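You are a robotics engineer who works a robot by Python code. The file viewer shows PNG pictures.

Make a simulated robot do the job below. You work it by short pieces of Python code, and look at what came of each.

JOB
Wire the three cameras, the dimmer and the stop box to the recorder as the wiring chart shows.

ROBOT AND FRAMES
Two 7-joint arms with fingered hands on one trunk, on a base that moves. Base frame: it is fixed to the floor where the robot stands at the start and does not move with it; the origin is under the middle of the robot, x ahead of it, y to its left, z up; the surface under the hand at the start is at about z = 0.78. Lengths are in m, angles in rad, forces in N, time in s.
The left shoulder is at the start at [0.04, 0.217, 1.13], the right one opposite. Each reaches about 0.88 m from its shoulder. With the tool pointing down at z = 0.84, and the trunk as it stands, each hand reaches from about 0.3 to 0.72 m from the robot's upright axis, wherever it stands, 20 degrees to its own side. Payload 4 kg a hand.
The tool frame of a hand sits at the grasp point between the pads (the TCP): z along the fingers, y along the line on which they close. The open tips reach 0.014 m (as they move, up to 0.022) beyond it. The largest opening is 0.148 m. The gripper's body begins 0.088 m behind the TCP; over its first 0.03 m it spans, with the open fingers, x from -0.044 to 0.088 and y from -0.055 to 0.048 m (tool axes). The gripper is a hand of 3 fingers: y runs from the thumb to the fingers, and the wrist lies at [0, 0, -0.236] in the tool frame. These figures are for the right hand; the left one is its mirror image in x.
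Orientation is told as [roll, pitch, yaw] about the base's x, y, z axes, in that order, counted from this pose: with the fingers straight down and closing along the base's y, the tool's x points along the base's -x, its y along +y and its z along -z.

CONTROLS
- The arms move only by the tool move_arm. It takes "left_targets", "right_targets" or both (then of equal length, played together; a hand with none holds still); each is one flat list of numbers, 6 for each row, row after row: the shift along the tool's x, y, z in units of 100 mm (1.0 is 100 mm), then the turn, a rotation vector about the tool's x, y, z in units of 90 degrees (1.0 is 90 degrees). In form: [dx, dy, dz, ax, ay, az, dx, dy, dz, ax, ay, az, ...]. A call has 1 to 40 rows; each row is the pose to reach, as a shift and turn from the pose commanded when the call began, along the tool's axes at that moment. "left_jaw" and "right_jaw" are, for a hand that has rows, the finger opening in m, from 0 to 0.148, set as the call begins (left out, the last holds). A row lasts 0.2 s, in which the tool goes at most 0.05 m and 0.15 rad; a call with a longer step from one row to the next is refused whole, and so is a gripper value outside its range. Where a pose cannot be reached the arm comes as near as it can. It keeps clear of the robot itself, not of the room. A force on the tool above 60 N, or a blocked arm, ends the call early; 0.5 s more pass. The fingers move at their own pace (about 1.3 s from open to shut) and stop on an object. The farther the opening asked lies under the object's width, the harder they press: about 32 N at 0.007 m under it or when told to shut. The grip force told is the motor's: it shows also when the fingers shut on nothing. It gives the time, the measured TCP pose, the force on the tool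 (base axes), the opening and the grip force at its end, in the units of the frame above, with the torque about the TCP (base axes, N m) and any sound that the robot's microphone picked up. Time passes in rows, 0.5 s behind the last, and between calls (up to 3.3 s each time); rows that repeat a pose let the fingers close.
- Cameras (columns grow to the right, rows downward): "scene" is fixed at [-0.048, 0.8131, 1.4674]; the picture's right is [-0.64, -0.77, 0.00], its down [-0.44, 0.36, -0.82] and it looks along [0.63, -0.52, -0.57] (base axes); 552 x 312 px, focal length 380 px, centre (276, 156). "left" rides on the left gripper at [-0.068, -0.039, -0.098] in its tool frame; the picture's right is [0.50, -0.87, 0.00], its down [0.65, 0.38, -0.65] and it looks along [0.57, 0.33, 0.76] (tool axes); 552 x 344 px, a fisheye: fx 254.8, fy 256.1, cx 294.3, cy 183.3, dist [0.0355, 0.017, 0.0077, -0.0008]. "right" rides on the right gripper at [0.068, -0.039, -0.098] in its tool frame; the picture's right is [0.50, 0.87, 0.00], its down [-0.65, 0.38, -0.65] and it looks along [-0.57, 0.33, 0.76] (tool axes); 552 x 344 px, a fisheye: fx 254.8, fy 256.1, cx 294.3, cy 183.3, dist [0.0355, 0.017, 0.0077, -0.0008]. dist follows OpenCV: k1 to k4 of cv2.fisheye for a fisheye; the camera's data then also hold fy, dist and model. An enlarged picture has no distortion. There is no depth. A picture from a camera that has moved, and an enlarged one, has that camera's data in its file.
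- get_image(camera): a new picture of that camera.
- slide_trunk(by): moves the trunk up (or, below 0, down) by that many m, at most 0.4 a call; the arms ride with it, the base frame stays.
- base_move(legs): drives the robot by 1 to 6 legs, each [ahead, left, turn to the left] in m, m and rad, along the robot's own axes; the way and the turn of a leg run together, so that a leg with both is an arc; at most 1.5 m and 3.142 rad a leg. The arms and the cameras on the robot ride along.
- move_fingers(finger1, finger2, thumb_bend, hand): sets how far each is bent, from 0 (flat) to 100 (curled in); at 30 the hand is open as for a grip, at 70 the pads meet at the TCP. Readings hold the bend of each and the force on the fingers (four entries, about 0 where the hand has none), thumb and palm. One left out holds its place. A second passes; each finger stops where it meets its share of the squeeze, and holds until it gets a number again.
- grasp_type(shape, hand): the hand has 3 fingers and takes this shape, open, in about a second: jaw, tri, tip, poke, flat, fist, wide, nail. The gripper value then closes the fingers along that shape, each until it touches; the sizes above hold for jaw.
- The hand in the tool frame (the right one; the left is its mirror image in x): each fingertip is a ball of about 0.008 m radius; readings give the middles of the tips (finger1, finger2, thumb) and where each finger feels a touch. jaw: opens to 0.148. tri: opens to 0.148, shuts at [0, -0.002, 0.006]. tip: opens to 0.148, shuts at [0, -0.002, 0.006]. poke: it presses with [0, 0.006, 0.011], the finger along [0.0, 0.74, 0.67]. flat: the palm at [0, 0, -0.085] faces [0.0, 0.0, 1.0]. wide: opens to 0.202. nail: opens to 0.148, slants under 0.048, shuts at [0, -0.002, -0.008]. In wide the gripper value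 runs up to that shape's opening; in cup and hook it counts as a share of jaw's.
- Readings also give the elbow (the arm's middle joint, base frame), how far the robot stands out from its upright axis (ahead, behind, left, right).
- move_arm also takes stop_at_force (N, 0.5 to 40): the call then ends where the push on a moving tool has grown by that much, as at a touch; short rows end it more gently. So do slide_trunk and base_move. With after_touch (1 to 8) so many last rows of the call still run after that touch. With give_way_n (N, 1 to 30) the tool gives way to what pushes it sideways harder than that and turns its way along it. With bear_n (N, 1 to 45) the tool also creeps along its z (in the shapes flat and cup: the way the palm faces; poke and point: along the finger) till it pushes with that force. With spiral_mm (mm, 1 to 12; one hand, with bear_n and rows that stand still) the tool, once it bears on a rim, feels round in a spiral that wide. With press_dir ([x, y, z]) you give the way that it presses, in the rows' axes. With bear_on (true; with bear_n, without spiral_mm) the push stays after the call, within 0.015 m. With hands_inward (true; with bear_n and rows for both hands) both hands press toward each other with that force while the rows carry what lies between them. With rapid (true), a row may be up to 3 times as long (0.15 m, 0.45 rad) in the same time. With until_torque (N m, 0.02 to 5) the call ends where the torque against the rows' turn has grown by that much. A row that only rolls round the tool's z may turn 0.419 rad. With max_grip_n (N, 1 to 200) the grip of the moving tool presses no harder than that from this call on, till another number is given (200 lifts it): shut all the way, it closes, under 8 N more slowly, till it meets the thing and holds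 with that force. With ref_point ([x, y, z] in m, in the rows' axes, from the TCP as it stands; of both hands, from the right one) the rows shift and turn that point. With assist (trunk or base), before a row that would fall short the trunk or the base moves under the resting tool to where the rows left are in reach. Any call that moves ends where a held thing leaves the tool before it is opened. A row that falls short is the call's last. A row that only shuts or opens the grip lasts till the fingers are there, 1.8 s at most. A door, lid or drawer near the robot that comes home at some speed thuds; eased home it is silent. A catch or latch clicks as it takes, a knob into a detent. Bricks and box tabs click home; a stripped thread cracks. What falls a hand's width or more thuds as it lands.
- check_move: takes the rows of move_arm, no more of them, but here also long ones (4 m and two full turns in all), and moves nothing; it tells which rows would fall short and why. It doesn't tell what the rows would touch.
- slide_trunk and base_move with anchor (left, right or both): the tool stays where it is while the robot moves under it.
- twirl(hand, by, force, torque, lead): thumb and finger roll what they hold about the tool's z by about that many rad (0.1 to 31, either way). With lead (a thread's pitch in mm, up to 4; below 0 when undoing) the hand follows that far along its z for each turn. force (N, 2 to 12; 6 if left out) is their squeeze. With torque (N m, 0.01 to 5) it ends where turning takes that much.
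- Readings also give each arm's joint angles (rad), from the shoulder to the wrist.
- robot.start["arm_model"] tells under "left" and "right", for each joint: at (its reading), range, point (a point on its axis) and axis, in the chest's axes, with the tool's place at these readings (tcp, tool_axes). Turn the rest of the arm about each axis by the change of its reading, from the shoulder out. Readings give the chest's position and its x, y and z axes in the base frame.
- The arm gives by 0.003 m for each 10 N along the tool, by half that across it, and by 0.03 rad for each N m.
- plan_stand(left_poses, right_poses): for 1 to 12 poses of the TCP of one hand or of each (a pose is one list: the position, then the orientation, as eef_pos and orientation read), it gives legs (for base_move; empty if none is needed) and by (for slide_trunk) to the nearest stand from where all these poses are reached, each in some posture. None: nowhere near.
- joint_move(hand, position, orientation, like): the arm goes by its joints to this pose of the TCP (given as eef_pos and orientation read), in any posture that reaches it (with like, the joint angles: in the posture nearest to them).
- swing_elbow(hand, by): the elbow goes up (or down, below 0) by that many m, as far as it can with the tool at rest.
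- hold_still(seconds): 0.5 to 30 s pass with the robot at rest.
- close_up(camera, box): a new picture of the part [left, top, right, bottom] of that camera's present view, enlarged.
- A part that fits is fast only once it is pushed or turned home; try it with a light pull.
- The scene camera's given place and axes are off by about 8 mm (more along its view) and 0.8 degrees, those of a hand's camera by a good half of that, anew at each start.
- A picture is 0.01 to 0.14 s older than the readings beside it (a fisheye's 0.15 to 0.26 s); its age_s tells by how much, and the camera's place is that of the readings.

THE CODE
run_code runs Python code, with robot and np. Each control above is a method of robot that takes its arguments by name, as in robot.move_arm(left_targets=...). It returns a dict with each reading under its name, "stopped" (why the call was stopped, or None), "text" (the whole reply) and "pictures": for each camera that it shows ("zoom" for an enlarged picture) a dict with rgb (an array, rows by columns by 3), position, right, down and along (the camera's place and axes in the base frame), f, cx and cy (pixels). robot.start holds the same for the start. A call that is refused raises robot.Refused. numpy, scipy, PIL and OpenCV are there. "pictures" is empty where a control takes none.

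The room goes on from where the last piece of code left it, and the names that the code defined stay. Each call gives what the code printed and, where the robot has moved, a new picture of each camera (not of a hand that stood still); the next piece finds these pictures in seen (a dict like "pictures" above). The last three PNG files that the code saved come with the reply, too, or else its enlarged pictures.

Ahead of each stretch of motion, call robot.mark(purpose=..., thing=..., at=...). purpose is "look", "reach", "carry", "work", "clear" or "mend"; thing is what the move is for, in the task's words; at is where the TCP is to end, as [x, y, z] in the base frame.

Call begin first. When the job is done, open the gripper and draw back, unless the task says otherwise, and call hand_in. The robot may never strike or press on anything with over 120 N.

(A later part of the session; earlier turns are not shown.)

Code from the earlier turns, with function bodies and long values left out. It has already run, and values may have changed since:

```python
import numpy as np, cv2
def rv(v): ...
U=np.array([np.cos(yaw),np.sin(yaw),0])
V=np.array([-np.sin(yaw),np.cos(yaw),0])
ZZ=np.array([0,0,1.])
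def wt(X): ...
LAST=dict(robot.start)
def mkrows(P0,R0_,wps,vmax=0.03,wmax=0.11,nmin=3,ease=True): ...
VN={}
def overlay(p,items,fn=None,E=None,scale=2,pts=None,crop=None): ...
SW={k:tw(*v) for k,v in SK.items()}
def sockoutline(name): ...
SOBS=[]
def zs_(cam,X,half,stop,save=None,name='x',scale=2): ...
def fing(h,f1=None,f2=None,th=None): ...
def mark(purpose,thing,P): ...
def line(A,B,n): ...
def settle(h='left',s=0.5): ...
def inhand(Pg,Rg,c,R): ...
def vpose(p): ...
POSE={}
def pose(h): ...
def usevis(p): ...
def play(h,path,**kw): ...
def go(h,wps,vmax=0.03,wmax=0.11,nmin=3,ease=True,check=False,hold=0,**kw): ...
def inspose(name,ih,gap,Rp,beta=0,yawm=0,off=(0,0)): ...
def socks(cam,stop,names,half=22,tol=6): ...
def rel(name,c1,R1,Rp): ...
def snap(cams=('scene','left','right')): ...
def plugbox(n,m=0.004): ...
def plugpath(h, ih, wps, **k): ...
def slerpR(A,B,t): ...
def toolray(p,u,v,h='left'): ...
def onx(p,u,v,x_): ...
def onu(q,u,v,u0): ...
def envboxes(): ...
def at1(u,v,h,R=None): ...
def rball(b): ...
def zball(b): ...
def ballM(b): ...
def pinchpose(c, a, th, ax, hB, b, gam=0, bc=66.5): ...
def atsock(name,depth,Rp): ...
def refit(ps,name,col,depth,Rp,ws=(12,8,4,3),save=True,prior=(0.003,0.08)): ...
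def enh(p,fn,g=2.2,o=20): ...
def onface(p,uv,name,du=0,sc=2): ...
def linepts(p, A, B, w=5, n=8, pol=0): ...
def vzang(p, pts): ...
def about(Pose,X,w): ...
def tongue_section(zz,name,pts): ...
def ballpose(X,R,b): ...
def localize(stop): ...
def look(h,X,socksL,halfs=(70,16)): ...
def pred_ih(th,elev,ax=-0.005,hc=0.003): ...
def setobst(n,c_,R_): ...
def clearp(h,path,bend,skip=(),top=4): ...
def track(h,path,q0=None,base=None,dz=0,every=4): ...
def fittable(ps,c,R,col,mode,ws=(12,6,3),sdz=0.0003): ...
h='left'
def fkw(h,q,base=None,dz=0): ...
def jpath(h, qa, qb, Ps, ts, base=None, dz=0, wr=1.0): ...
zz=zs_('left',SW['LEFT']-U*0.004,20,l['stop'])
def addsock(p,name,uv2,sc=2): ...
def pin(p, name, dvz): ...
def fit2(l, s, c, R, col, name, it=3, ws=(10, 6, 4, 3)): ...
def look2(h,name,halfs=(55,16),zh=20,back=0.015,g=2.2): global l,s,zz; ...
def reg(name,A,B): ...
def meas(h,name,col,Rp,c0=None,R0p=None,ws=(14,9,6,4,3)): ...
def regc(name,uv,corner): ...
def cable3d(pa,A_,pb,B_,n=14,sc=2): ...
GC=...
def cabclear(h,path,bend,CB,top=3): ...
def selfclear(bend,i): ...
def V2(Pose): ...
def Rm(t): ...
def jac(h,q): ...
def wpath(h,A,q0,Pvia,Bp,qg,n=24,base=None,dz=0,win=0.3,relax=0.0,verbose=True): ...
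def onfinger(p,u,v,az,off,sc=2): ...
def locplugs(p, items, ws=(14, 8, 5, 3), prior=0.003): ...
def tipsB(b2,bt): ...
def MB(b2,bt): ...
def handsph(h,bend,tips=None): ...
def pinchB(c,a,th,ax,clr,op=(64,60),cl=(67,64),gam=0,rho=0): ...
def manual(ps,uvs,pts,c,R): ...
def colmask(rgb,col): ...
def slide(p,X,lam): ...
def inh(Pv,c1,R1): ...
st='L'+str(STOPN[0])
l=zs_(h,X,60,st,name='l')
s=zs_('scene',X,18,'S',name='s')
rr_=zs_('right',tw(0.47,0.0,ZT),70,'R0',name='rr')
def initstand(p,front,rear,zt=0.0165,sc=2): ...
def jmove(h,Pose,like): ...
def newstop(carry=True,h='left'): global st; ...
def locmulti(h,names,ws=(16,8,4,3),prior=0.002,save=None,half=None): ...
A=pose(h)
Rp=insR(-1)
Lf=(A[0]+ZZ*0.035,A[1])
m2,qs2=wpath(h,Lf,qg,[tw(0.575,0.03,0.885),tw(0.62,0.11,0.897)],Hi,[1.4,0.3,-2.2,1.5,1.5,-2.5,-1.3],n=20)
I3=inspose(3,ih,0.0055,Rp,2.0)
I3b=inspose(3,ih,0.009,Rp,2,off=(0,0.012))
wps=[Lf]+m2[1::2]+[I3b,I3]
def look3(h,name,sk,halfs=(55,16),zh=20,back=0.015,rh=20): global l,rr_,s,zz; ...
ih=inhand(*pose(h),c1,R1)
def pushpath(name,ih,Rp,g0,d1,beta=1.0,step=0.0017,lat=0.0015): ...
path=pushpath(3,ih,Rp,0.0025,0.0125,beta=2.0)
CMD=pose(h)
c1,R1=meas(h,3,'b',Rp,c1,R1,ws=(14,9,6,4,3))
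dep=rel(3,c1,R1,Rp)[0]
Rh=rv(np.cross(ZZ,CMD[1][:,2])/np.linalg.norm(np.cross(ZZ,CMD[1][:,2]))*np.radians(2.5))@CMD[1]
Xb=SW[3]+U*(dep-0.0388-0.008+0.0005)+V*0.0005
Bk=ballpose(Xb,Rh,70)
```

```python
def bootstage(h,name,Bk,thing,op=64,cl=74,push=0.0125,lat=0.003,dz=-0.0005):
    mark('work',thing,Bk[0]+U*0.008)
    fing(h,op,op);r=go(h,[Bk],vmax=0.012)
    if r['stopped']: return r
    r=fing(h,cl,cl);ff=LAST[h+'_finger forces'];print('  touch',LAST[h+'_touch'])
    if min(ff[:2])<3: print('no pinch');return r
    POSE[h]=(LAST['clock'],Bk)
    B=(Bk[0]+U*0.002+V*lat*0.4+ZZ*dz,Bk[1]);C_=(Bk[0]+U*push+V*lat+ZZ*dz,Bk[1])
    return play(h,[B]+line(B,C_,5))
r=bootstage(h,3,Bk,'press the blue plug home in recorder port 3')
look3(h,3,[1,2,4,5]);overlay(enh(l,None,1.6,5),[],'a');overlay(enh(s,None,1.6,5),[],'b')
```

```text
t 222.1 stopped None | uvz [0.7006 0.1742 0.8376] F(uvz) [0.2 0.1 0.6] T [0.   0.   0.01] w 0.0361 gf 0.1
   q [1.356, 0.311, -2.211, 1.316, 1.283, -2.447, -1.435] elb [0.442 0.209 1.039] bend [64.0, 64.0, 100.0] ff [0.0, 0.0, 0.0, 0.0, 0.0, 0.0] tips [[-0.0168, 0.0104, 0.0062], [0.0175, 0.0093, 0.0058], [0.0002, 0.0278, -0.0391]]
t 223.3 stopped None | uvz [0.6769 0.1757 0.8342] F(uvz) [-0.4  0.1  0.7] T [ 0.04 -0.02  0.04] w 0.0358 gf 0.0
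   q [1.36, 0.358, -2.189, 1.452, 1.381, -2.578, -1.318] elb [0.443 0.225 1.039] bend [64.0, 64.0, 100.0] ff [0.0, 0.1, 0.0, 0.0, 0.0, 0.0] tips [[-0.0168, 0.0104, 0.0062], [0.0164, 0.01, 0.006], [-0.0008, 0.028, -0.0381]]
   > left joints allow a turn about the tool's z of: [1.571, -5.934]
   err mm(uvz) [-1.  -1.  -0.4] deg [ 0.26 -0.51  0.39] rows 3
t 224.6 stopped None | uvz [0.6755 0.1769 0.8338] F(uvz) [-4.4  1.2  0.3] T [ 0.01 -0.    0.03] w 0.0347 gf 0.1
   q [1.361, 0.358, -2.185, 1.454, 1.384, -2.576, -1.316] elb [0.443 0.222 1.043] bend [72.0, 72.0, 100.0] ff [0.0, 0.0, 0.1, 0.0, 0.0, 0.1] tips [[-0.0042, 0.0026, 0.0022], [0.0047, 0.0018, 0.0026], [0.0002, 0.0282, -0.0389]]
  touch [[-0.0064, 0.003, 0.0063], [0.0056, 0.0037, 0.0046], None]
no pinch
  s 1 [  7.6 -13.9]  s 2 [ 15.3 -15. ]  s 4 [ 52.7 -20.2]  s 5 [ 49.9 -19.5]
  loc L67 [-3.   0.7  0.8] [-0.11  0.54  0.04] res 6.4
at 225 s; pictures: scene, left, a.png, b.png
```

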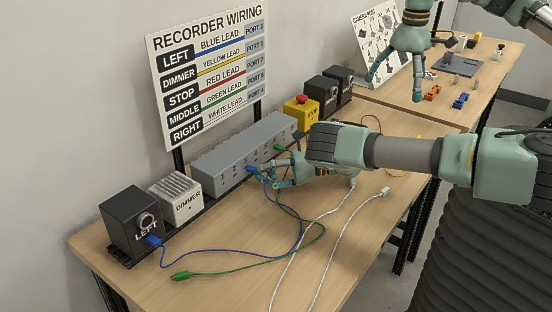

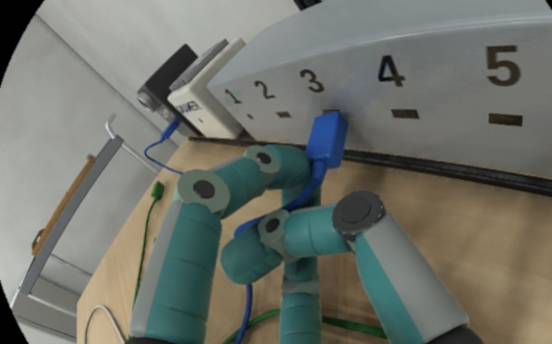

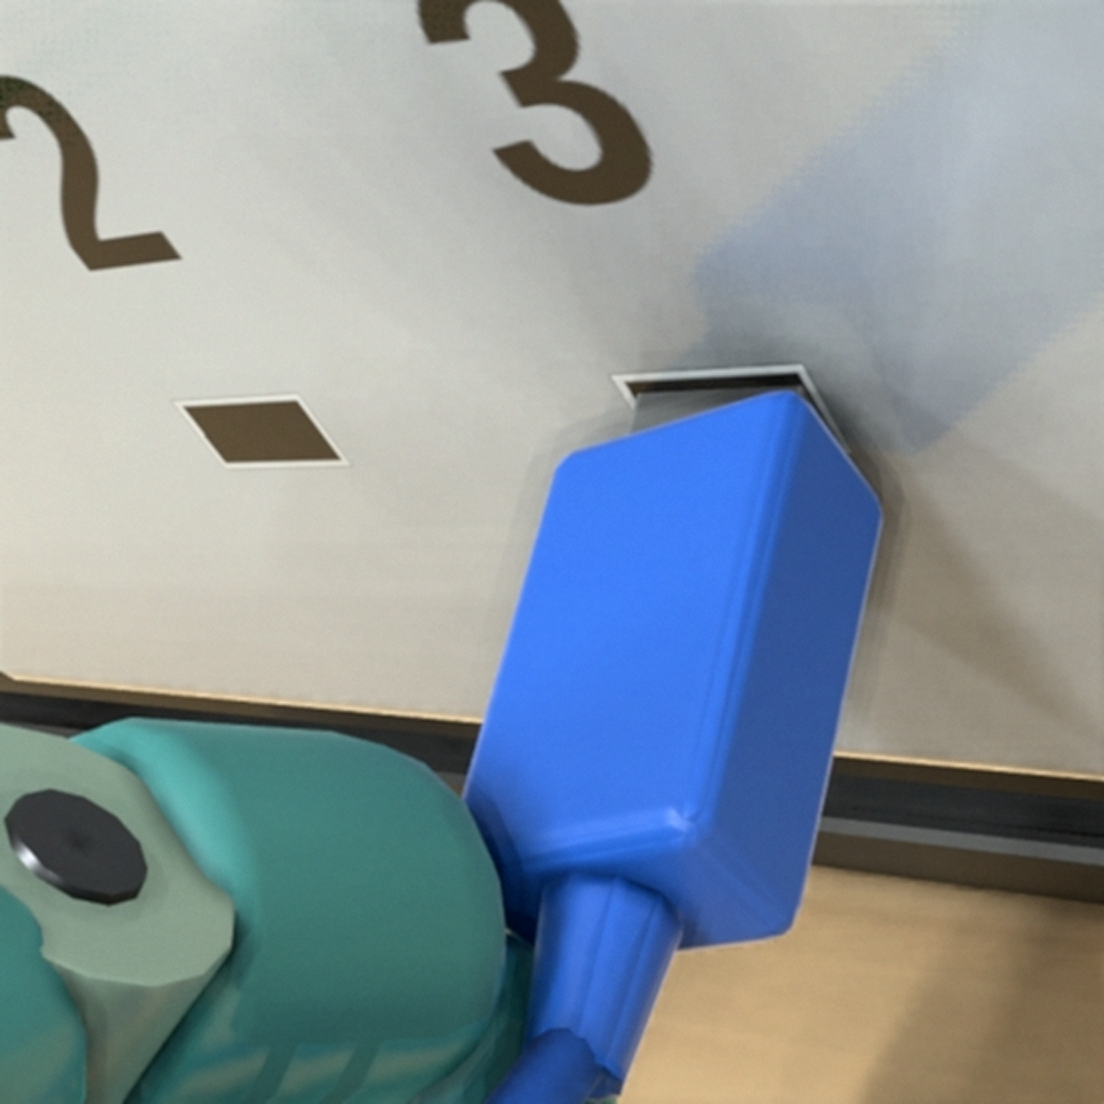

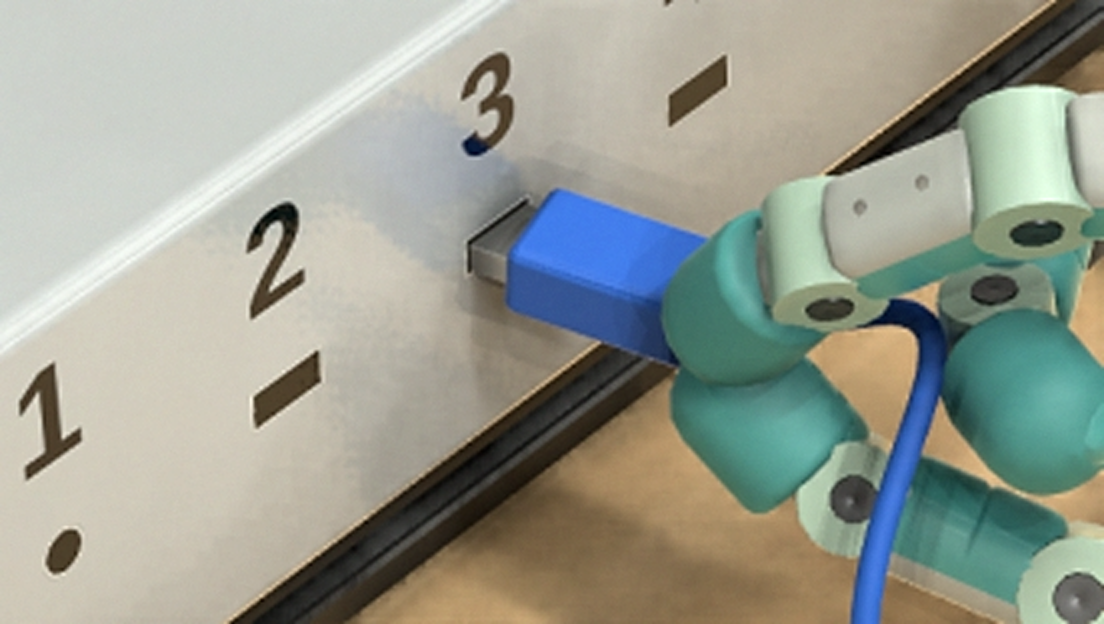

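```python
SOBS[:]=[o_ for o_ in SOBS if not(o_[0].get('stop')==st and o_[1] in(4,5))];VN[st]=np.zeros(6)
socks(h,st,[4,5]);localize(st)
cs=np.array([onface(l,uv,3) for uv in((611,376),(803,365))]);print(cs)
cs=np.array([onface(l,uv,2) for uv in((175,402),(350,465))]);print(cs)
zz4=zs_(h,SW[4],22,st);overlay(zz4,[],'c',pts=[sockoutline(4)])
l=zs_(h,SW[3]-U*0.02-V*0.004,66,st)
overlay(l,[],'a',pts=[sockoutline(3),sockoutline(2)])
```

```text
s 4 [ 52.7 -20.2]  s 5 [ 49.9 -19.5]
  loc L67 [-3.   0.7  0.8] [-0.11  0.54  0.04] res 6.4
[[ 0.    7.46  3.37]
 [ 0.   -7.14  3.37]]
[[ 0.    7.29  3.3 ]
 [ 0.   -6.87 -3.43]]
at 225 s; pictures: c.png, a.png
```

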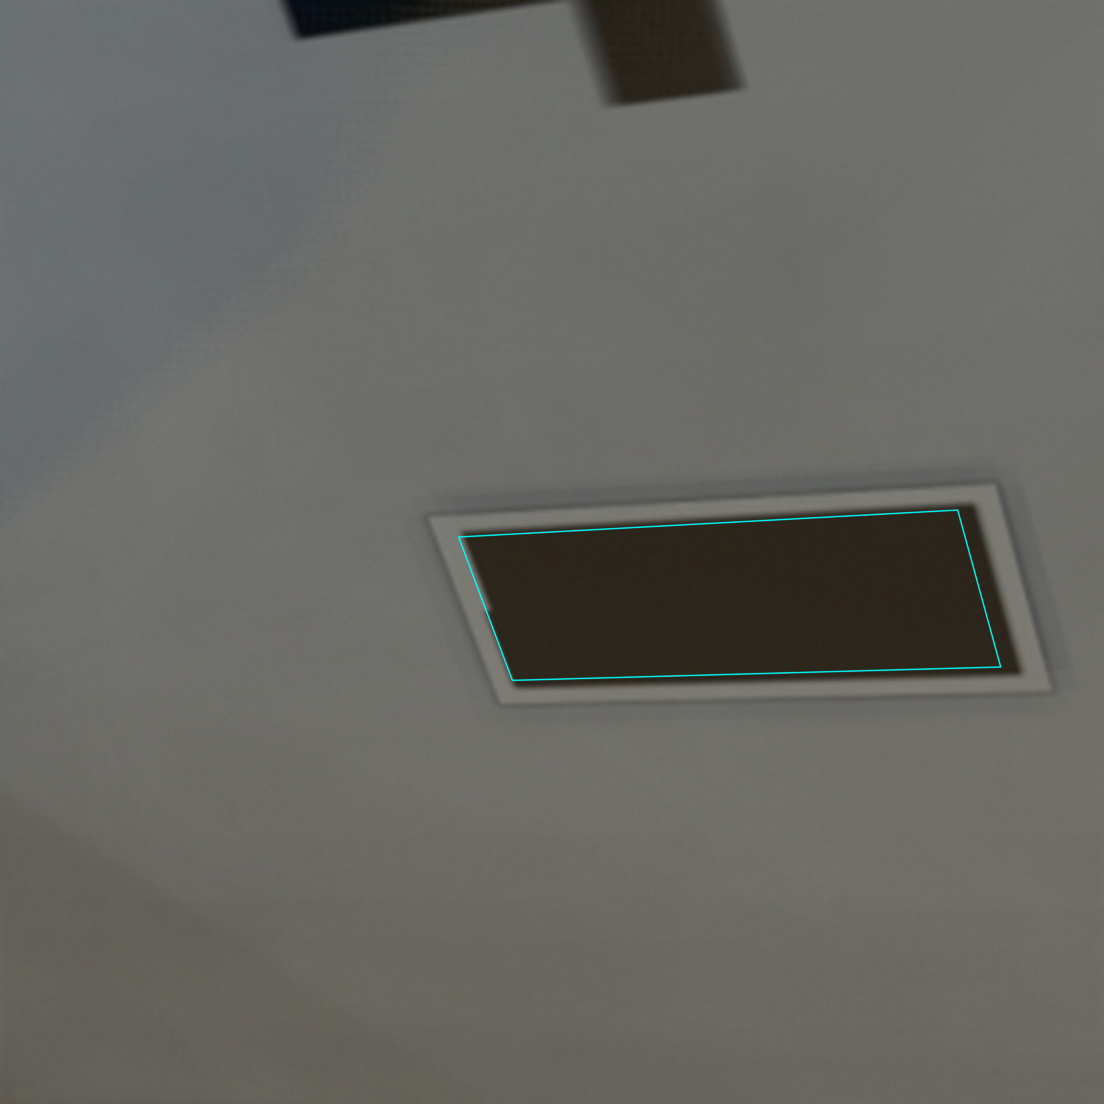

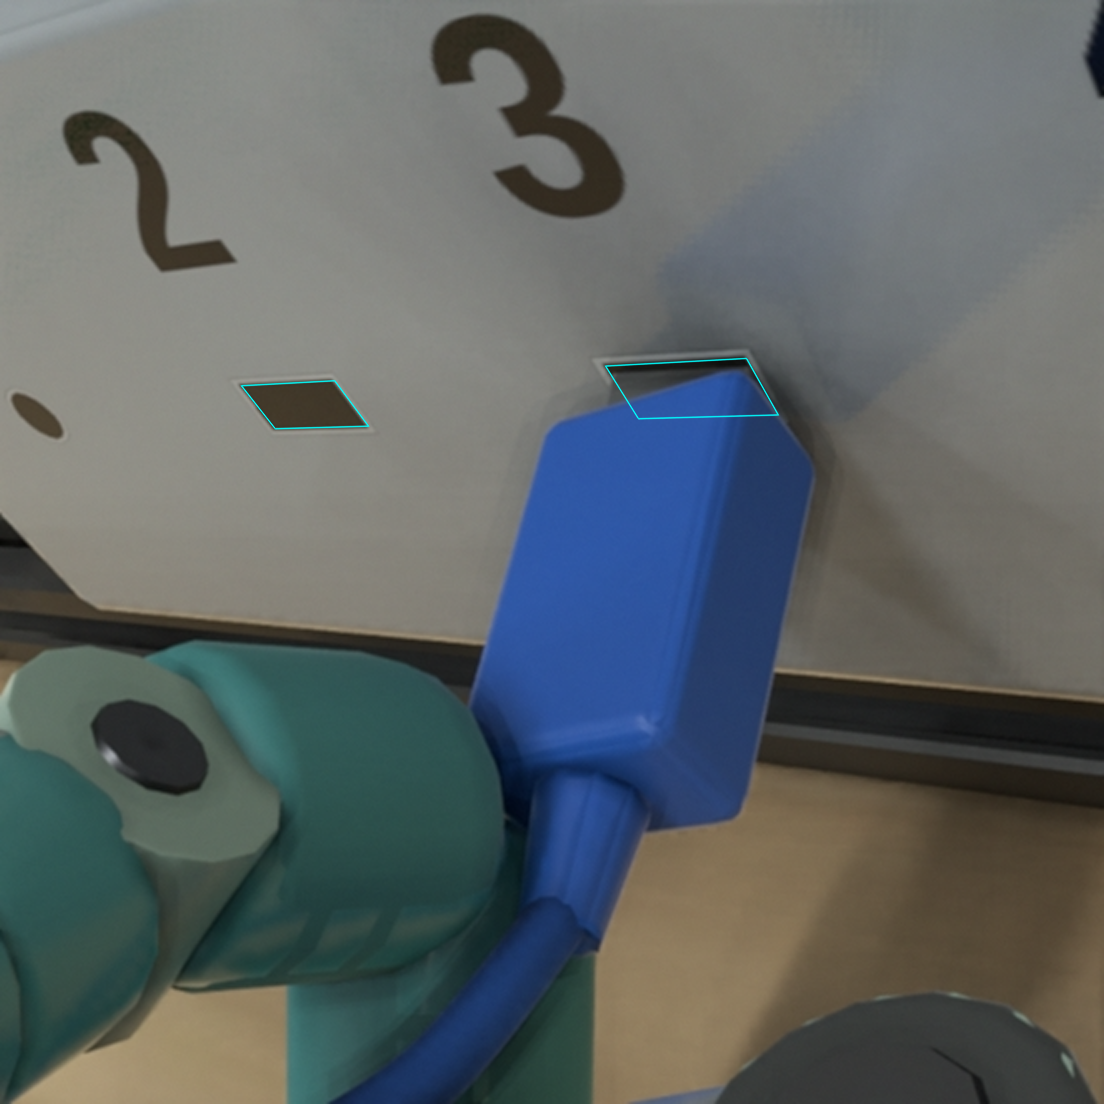

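```python
look3(h,3,[1,2,4,5],halfs=(66,16),back=0.02)
Rq=rv(ZZ*np.radians(16))@Rp;c0=SW[3]+U*0.0035-Rq[:,0]*0.0241
c1,R1=meas(h,3,'b',Rp,c0,Rq,ws=(30,20,14,9,6,4,3))
Pv=vpose(l);print([(R1.T@(Pv[0]+Pv[1]@np.array(t)-c1)*1000).round(1) for t in LAST['left_fingertips']])
```

```text
s 1 [  7.6 -13.9]  s 2 [ 15.3 -15. ]  s 4 [ 52.7 -20.2]  s 5 [ 49.9 -19.5]
  loc L68 [-3.   0.7  0.8] [-0.11  0.54  0.04] res 6.4
   slide 4.01 mm, scene med 0.64 px
   slide -0.06 mm, scene med 0.54 px
  fit n [167, 61] med px 0.35 sd(mm,deg) [0.04 0.03 0.03 0.23 0.11 0.1 ]
tip - socket (u,v,z) mm [5.18 1.45 0.02]  roll/pitch/yaw deg [-2.  -6.3 16. ]
  vis [0.6764 0.1795 0.8322] read [0.6755 0.1769 0.8338]
  in hand mm [ -2.2 -18.4  18.3] axis [-0.213 -0.422  0.881] thick [ 0.976 -0.133  0.172]
  touch in plug [array([-18.7, -13.7,  -9. ]), array([-23.1, -14.1,   2.3]), None]
[array([-22.7, -11.6,  -7.5]), array([-23.9, -11.5,   1.4]), array([-70.6, -16.7, -13.7])]
at 225 s; pictures: a.png, b.png
```

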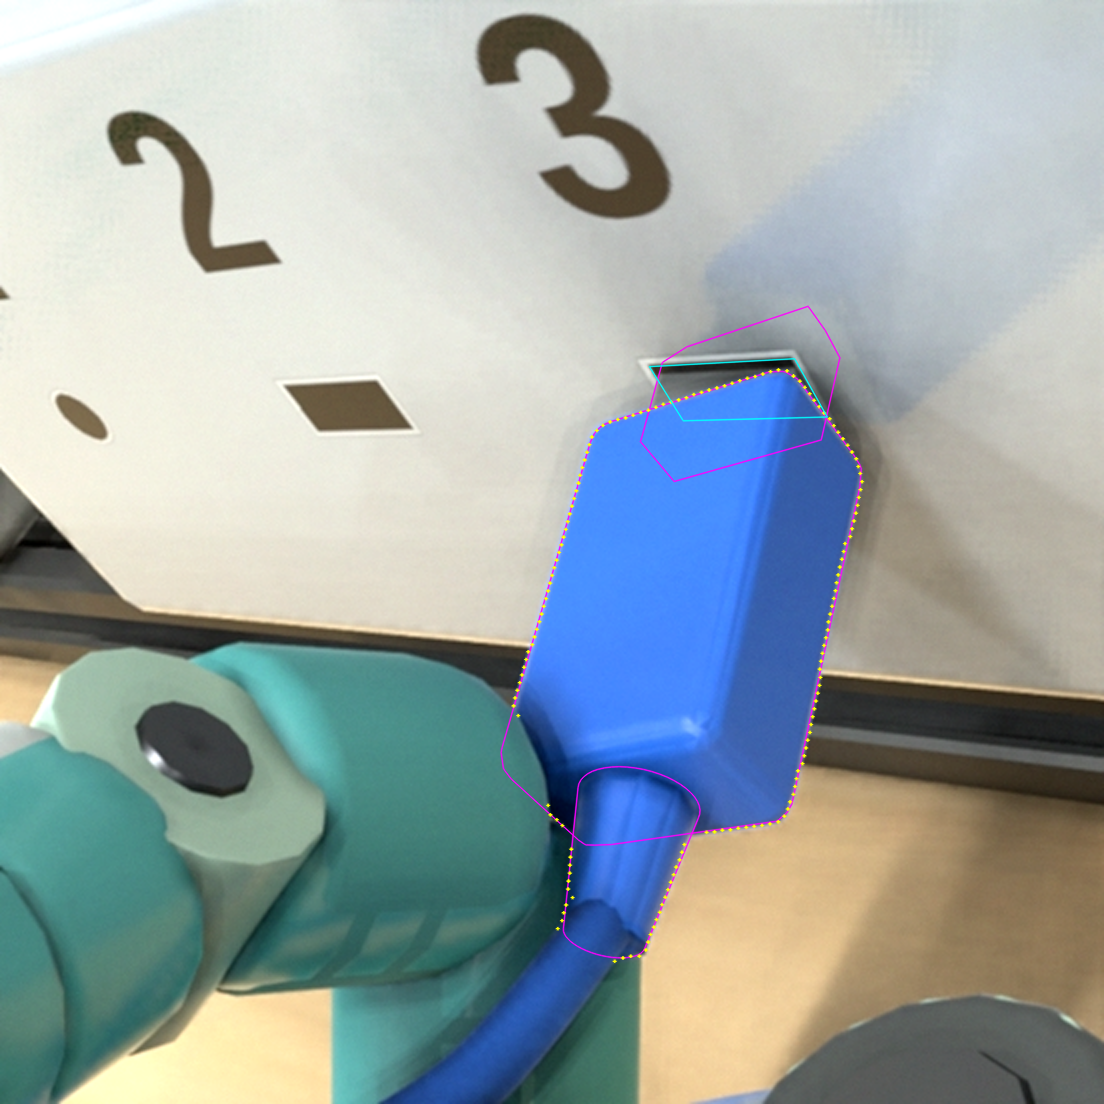

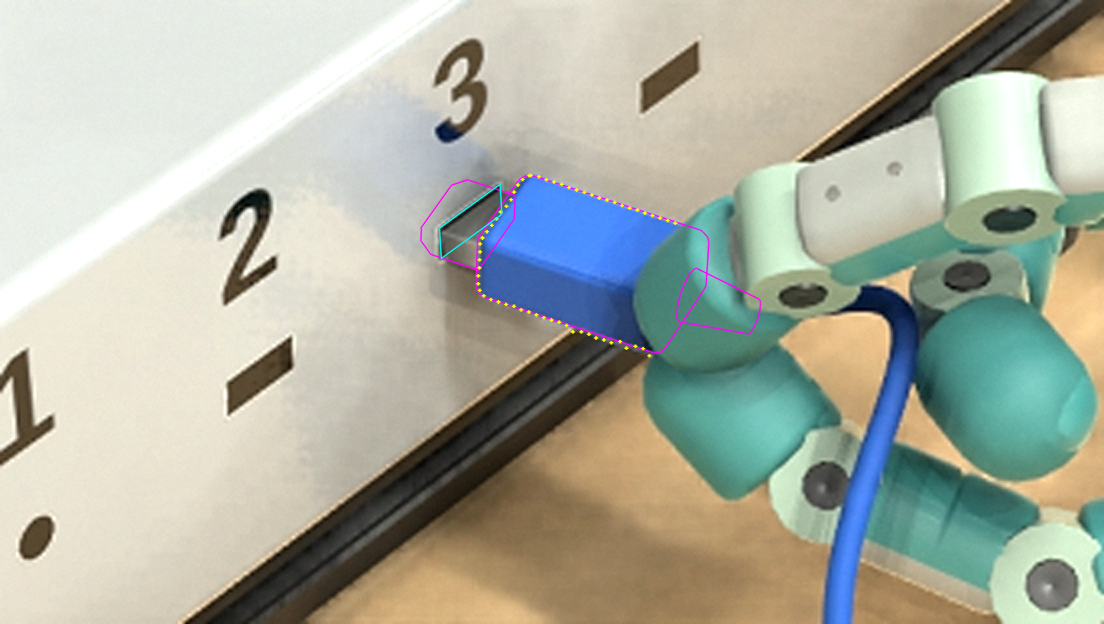

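```python
settle(h,0.5);print(LAST['left_touch'])
look3(h,3,[1,2,4,5],halfs=(66,16),back=0.02)
c1,R1=meas(h,3,'b',Rp,c1,R1,ws=(30,20,14,9,6,4,3))
Pv=vpose(l);print([(R1.T@(Pv[0]+Pv[1]@np.array(t)-c1)*1000).round(1) for t in LAST['left_fingertips']])
```

```text
t 225.1 stopped None | uvz [0.6757 0.1771 0.8336] F(uvz) [-1.6 -0.1  0.4] T [ 0.03  0.   -0.01] w 0.0334 gf 0.1
   q [1.361, 0.358, -2.185, 1.454, 1.384, -2.576, -1.316] elb [0.443 0.225 1.041] bend [72.0, 72.0, 100.0] ff [0.0, 0.0, 0.0, 0.0, 0.0, 0.0] tips [[-0.0051, 0.0017, 0.0015], [0.0047, 0.0018, 0.0026], [0.0002, 0.0282, -0.0389]]
[[-0.0064, 0.003, 0.0063], [0.0056, 0.0037, 0.0046], None]
  s 1 [-0.9 -9.6]  s 2 [  3.6 -10.3]  s 4 [ 27.5 -14.9]  s 5 [ 35.2 -14.8]
  loc L69 [-1.4  0.3  1.1] [-0.07  0.34  0.04] res 2.7
   slide 2.61 mm, scene med 0.42 px
   slide 0.21 mm, scene med 0.50 px
   slide 0.03 mm, scene med 0.55 px
  fit n [169, 60] med px 0.39 sd(mm,deg) [0.04 0.03 0.03 0.24 0.11 0.1 ]
tip - socket (u,v,z) mm [5.05 1.55 0.07]  roll/pitch/yaw deg [-2.2 -6.  16.2]
  vis [0.677  0.1785 0.8321] read [0.6757 0.1771 0.8336]
  in hand mm [ -2.6 -17.2  18.4] axis [-0.205 -0.419  0.884] thick [ 0.977 -0.135  0.163]
  touch in plug [array([-18.4, -12.6,  -8.5]), array([-22.7, -13.1,   2.9]), None]
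[array([-22.4,  -9.4,  -7.8]), array([-23.4, -10.5,   2. ]), array([-70.3, -15.8, -12.8])]
at 225 s; pictures: scene, a.png, b.png
```

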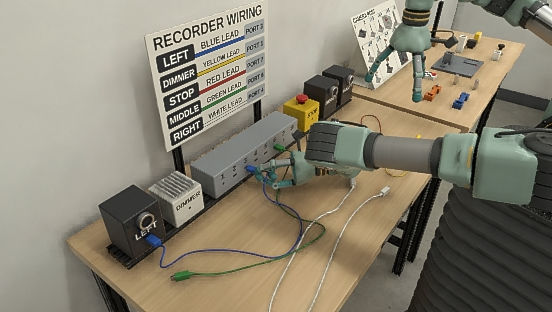

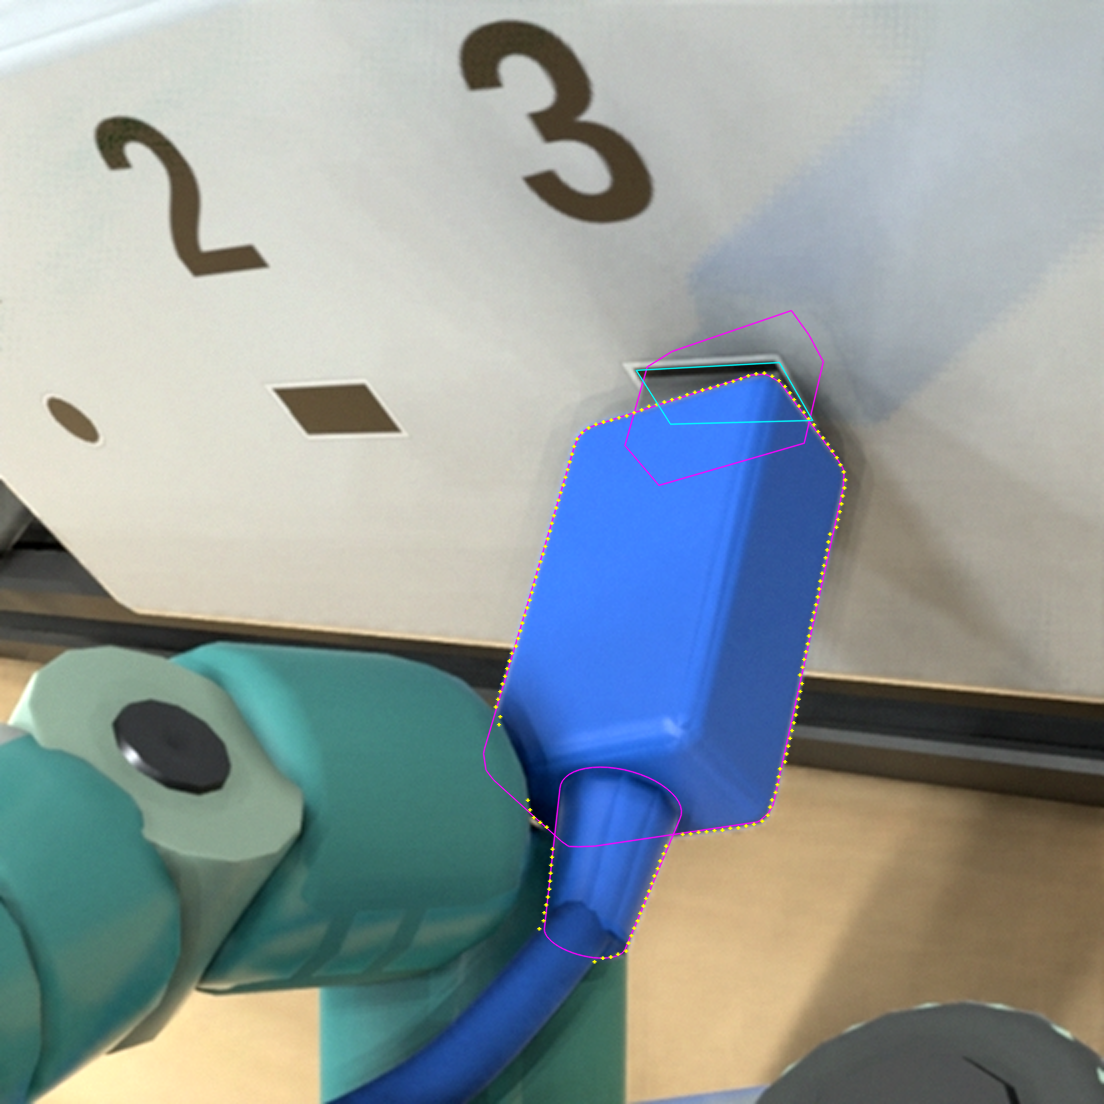

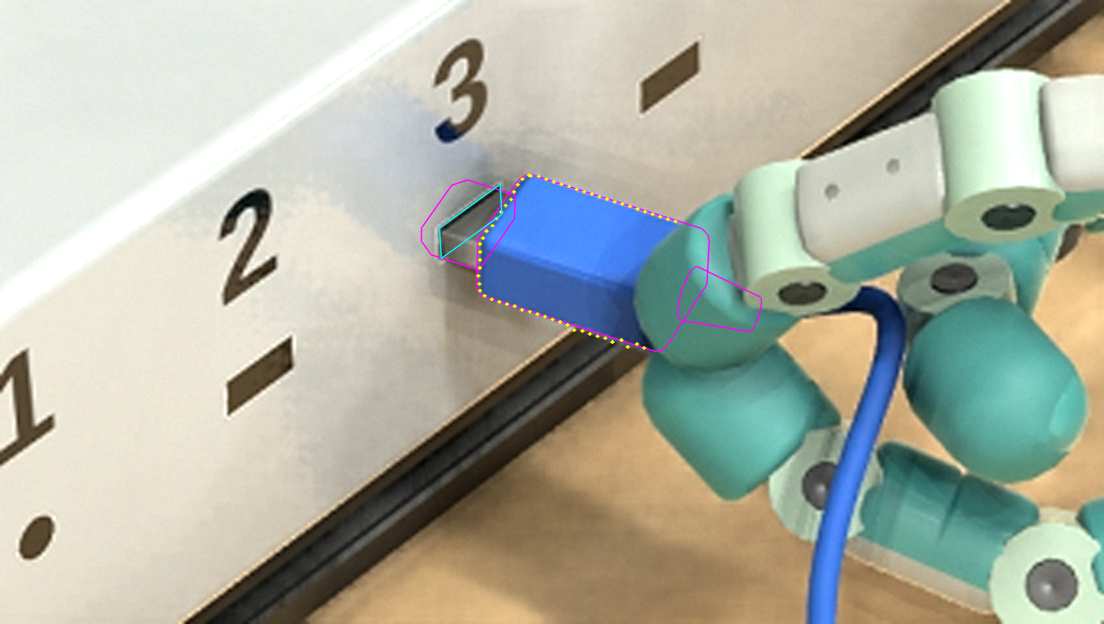

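```python
usevis(l);A=pose(h);Rh2=slerpR(A[1],CMD[1],0.6)
W1=ballpose(c1+R1@np.array([-0.022,-0.009,0]),Rh2,63);W2=ballpose(c1+R1@np.array([-0.007,0.0,0]),Rh2,67)
setobst('b2',c1,R1);path=mkrows(*A,[W1,W2],vmax=0.008);clearp(h,path,[63,63,100],top=3)
mark('mend','straighten the blue plug in recorder port 3',W2[0])
fing(h,63,63);POSE[h]=(LAST['clock'],A)
r=go(h,[W1,W2],vmax=0.008,hold=1)
look3(h,3,[1,2,4,5],halfs=(66,16),back=0.02)
c1,R1=meas(h,3,'b',Rp,c1,R1,ws=(20,14,9,6,4,3))
Pv=vpose(l);print([(R1.T@(Pv[0]+Pv[1]@np.array(t)-c1)*1000).round(1) for t in LAST['left_fingertips'][:2]+[ballM(67)]])
```

```text
visual-read tcp mm [ 1.3  1.4 -1.5] [ 0.47  0.12 -0.23]
   plugs mm: [('w1', 2.0, 'wrist', 1), ('b2', 2.6, 'thdip', 3), ('in6', 18.6, 'thbase', 3)]
   clearance mm: [('table', np.float64(1.7), 'f2pip', 1), ('rec', np.float64(17.3), 'f1tip', 3), ('rail', np.float64(27.8), 'f2tip', 3)]
t 226.2 stopped None | uvz [0.6768 0.1767 0.8346] F(uvz) [ 1.  -0.2 -0.7] T [-0.01  0.02  0.02] w 0.036 gf 0.0
   q [1.361, 0.36, -2.185, 1.454, 1.382, -2.574, -1.318] elb [0.443 0.225 1.041] bend [63.0, 63.0, 99.0] ff [0.0, 0.0, 0.2, 0.0, 0.0, 0.1] tips [[-0.0184, 0.0112, 0.0066], [0.0174, 0.0106, 0.0067], [0.0004, 0.029, -0.0385]]
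t 227.7 stopped None | uvz [0.6954 0.1653 0.8348] F(uvz) [-0.3 -0.2 -0.4] T [-0.01  0.02 -0.03] w 0.0357 gf 0.1
   q [1.353, 0.304, -2.19, 1.328, 1.299, -2.463, -1.431] elb [0.444 0.204 1.034] bend [63.0, 63.0, 99.0] ff [0.0, 0.0, 0.0, 0.0, 0.0, 0.0] tips [[-0.0184, 0.0112, 0.0066], [0.0174, 0.0106, 0.0067], [0.0004, 0.029, -0.0385]]
   > left joints allow a turn about the tool's z of: [1.571, -5.934]
   err mm(uvz) [-0.2  0.2  0.9] deg [ 0.01  0.1  -0.13] rows 5
  s 1 None  s 2 None  s 4 [  3.6 -12.6]  s 5 [  2.8 -17.4]
  loc L70 [-0.2  0.6 -0.2] [-0.05 -0.02  0.01] res 0.1
   slide 1.77 mm, scene med 0.78 px
   slide 0.03 mm, scene med 0.79 px
  fit n [188, 75] med px 0.59 sd(mm,deg) [0.04 0.04 0.04 0.46 0.12 0.13]
tip - socket (u,v,z) mm [4.68 1.24 0.55]  roll/pitch/yaw deg [-1.  -5.2 14.6]
  vis [0.6958 0.1668 0.833 ] read [0.6954 0.1653 0.8348]
  in hand mm [-0.4  4.6 12.2] axis [-0.174 -0.457  0.872] thick [ 0.984 -0.114  0.137]
  touch in plug [array([-3.4,  4.4, -6.5]), array([-7.3,  4.1,  5. ]), None]
[array([ -4.8,  -2.6, -19.2]), array([-10.6,  -3.4,  16.1]), array([-6.5,  0.8, -0.7])]
at 228 s; pictures: scene, left, a.png, b.png
```

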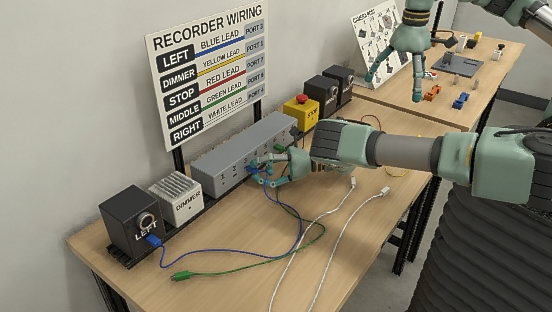

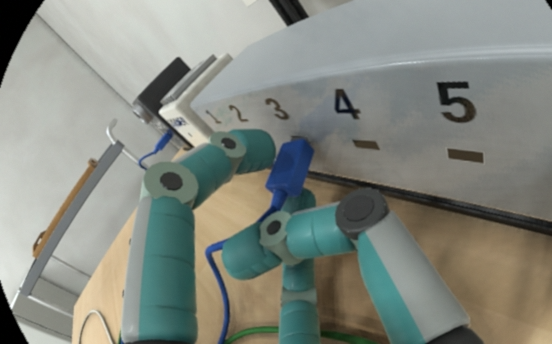

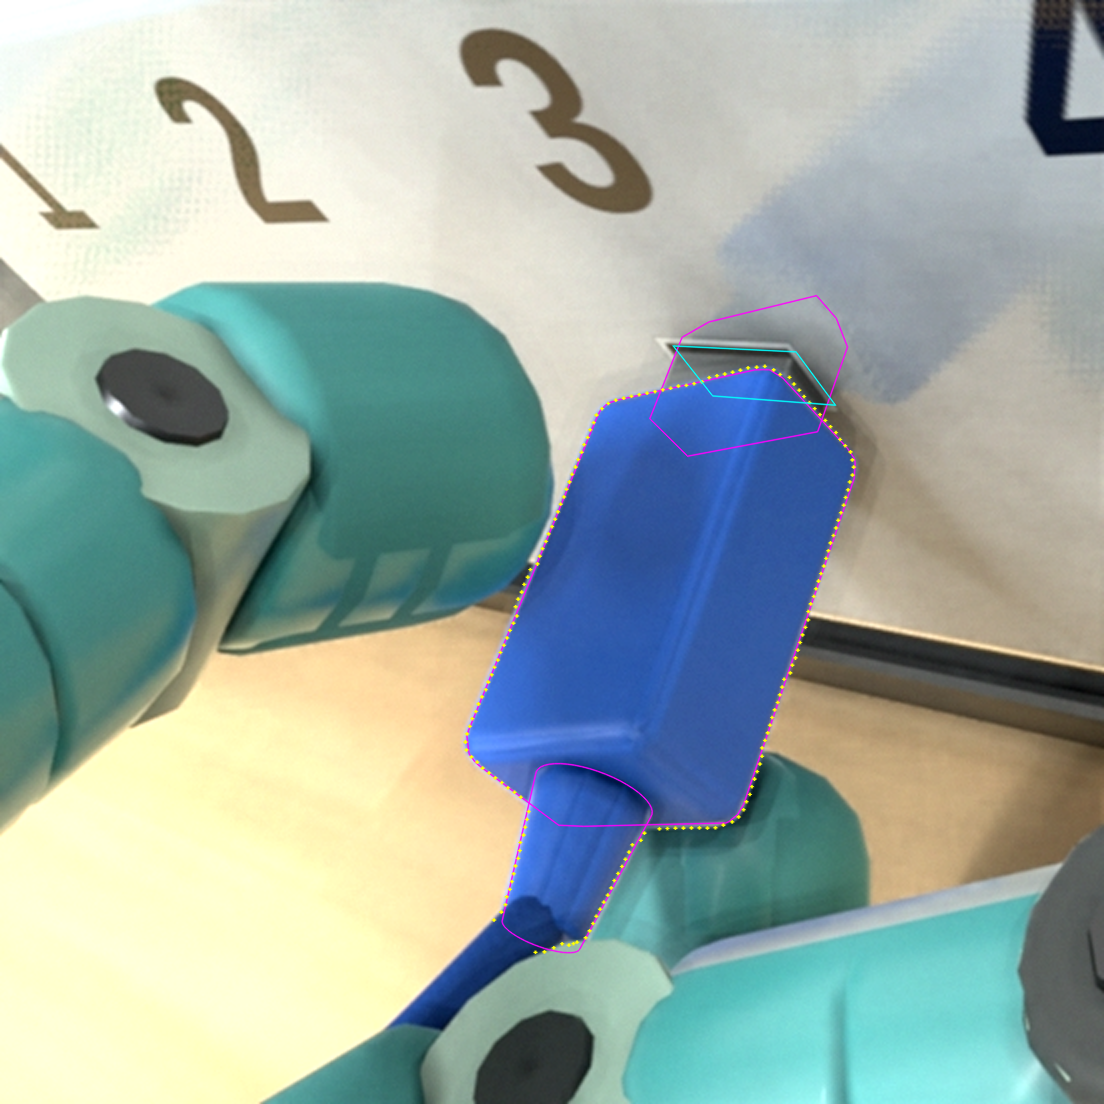

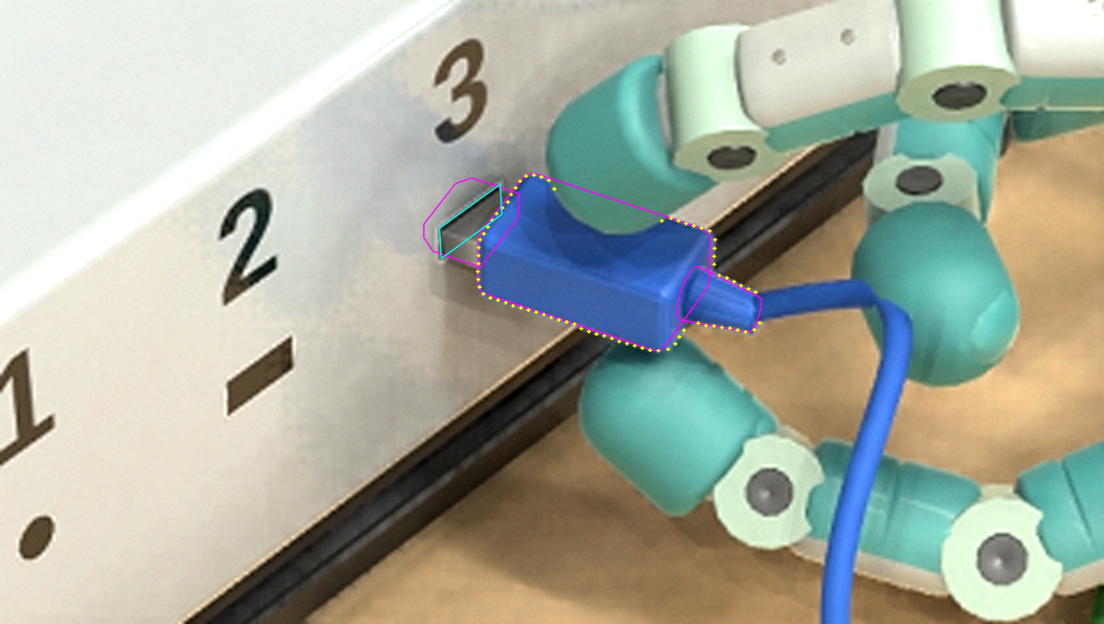

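```python
usevis(l);A=pose(h)
fing(h,69.5,69.5);POSE[h]=(LAST['clock'],A)
Xp=SW[3]+U*(0.005-0.0241-0.0055+0.002)+V*0.0018
B=ballpose(Xp,A[1],67);print(wt(B[0]-A[0])*1000)
r=play(h,line(A,B,4)+[B])
look3(h,3,[1,2,4,5],halfs=(66,16),back=0.02)
c1,R1=meas(h,3,'b',Rp,*atsock(3,0.005,Rp),ws=(24,14,9,6,4,3))
```

```text
visual-read tcp mm [ 0.4  1.5 -1.8] [-0.04  0.06  0.  ]
t 229.0 stopped None | uvz [0.6949 0.1658 0.8353] F(uvz) [-2.6  0.5  1.5] T [ 0.01 -0.02  0.05] w 0.0367 gf 12.8
   q [1.351, 0.304, -2.189, 1.328, 1.302, -2.466, -1.429] elb [0.443 0.203 1.038] bend [67.0, 67.0, 100.0] ff [13.1, 11.7, 0.0, 0.1, 0.0, 0.0] tips [[-0.0115, 0.0052, 0.0074], [0.0126, 0.0048, 0.0081], [0.0004, 0.029, -0.0385]]
[2.0953 9.0935 1.3871]
t 230.3 stopped None | uvz [0.6943 0.1709 0.8337] F(uvz) [-7.  -4.5  1. ] T [-0.01 -0.01  0.02] w 0.0359 gf 14.3
   q [1.354, 0.321, -2.192, 1.344, 1.288, -2.456, -1.433] elb [0.438 0.211 1.037] bend [69.0, 67.0, 100.0] ff [14.9, 13.3, 0.0, 0.0, 0.0, 0.0] tips [[-0.009, 0.0032, 0.0059], [0.0132, 0.004, 0.0074], [0.0004, 0.029, -0.0385]]
   > left joints allow a turn about the tool's z of: [1.571, -5.934]
   err mm(uvz) [-2.7 -4.  -3. ] deg [ 0.23  0.07 -0.  ] rows 5
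  s 1 [-1.4 -4. ]  s 2 None  s 4 [ 1.3 -8.7]  s 5 [-10.9 -13.9]
  loc L71 [-0.6  0.5 -0.6] [-0.01  0.21  0.07] res 1.1
   slide 1.37 mm, scene med 0.97 px
   slide -0.15 mm, scene med 0.81 px
  fit n [138, 66] med px 0.62 sd(mm,deg) [0.03 0.04 0.04 0.43 0.15 0.18]
tip - socket (u,v,z) mm [4.8  0.67 0.16]  roll/pitch/yaw deg [-0.1 -4.   9.8]
  vis [0.6951 0.1717 0.8336] read [0.6943 0.1709 0.8337]
  in hand mm [ 0.2  1.8 10.1] axis [-0.157 -0.528  0.835] thick [ 0.988 -0.09   0.129]
  touch in plug [array([-4. ,  0.2, -5. ]), array([-5.4,  0.2,  7.2]), None]
at 230 s; pictures: scene, left, a.png, b.png
```

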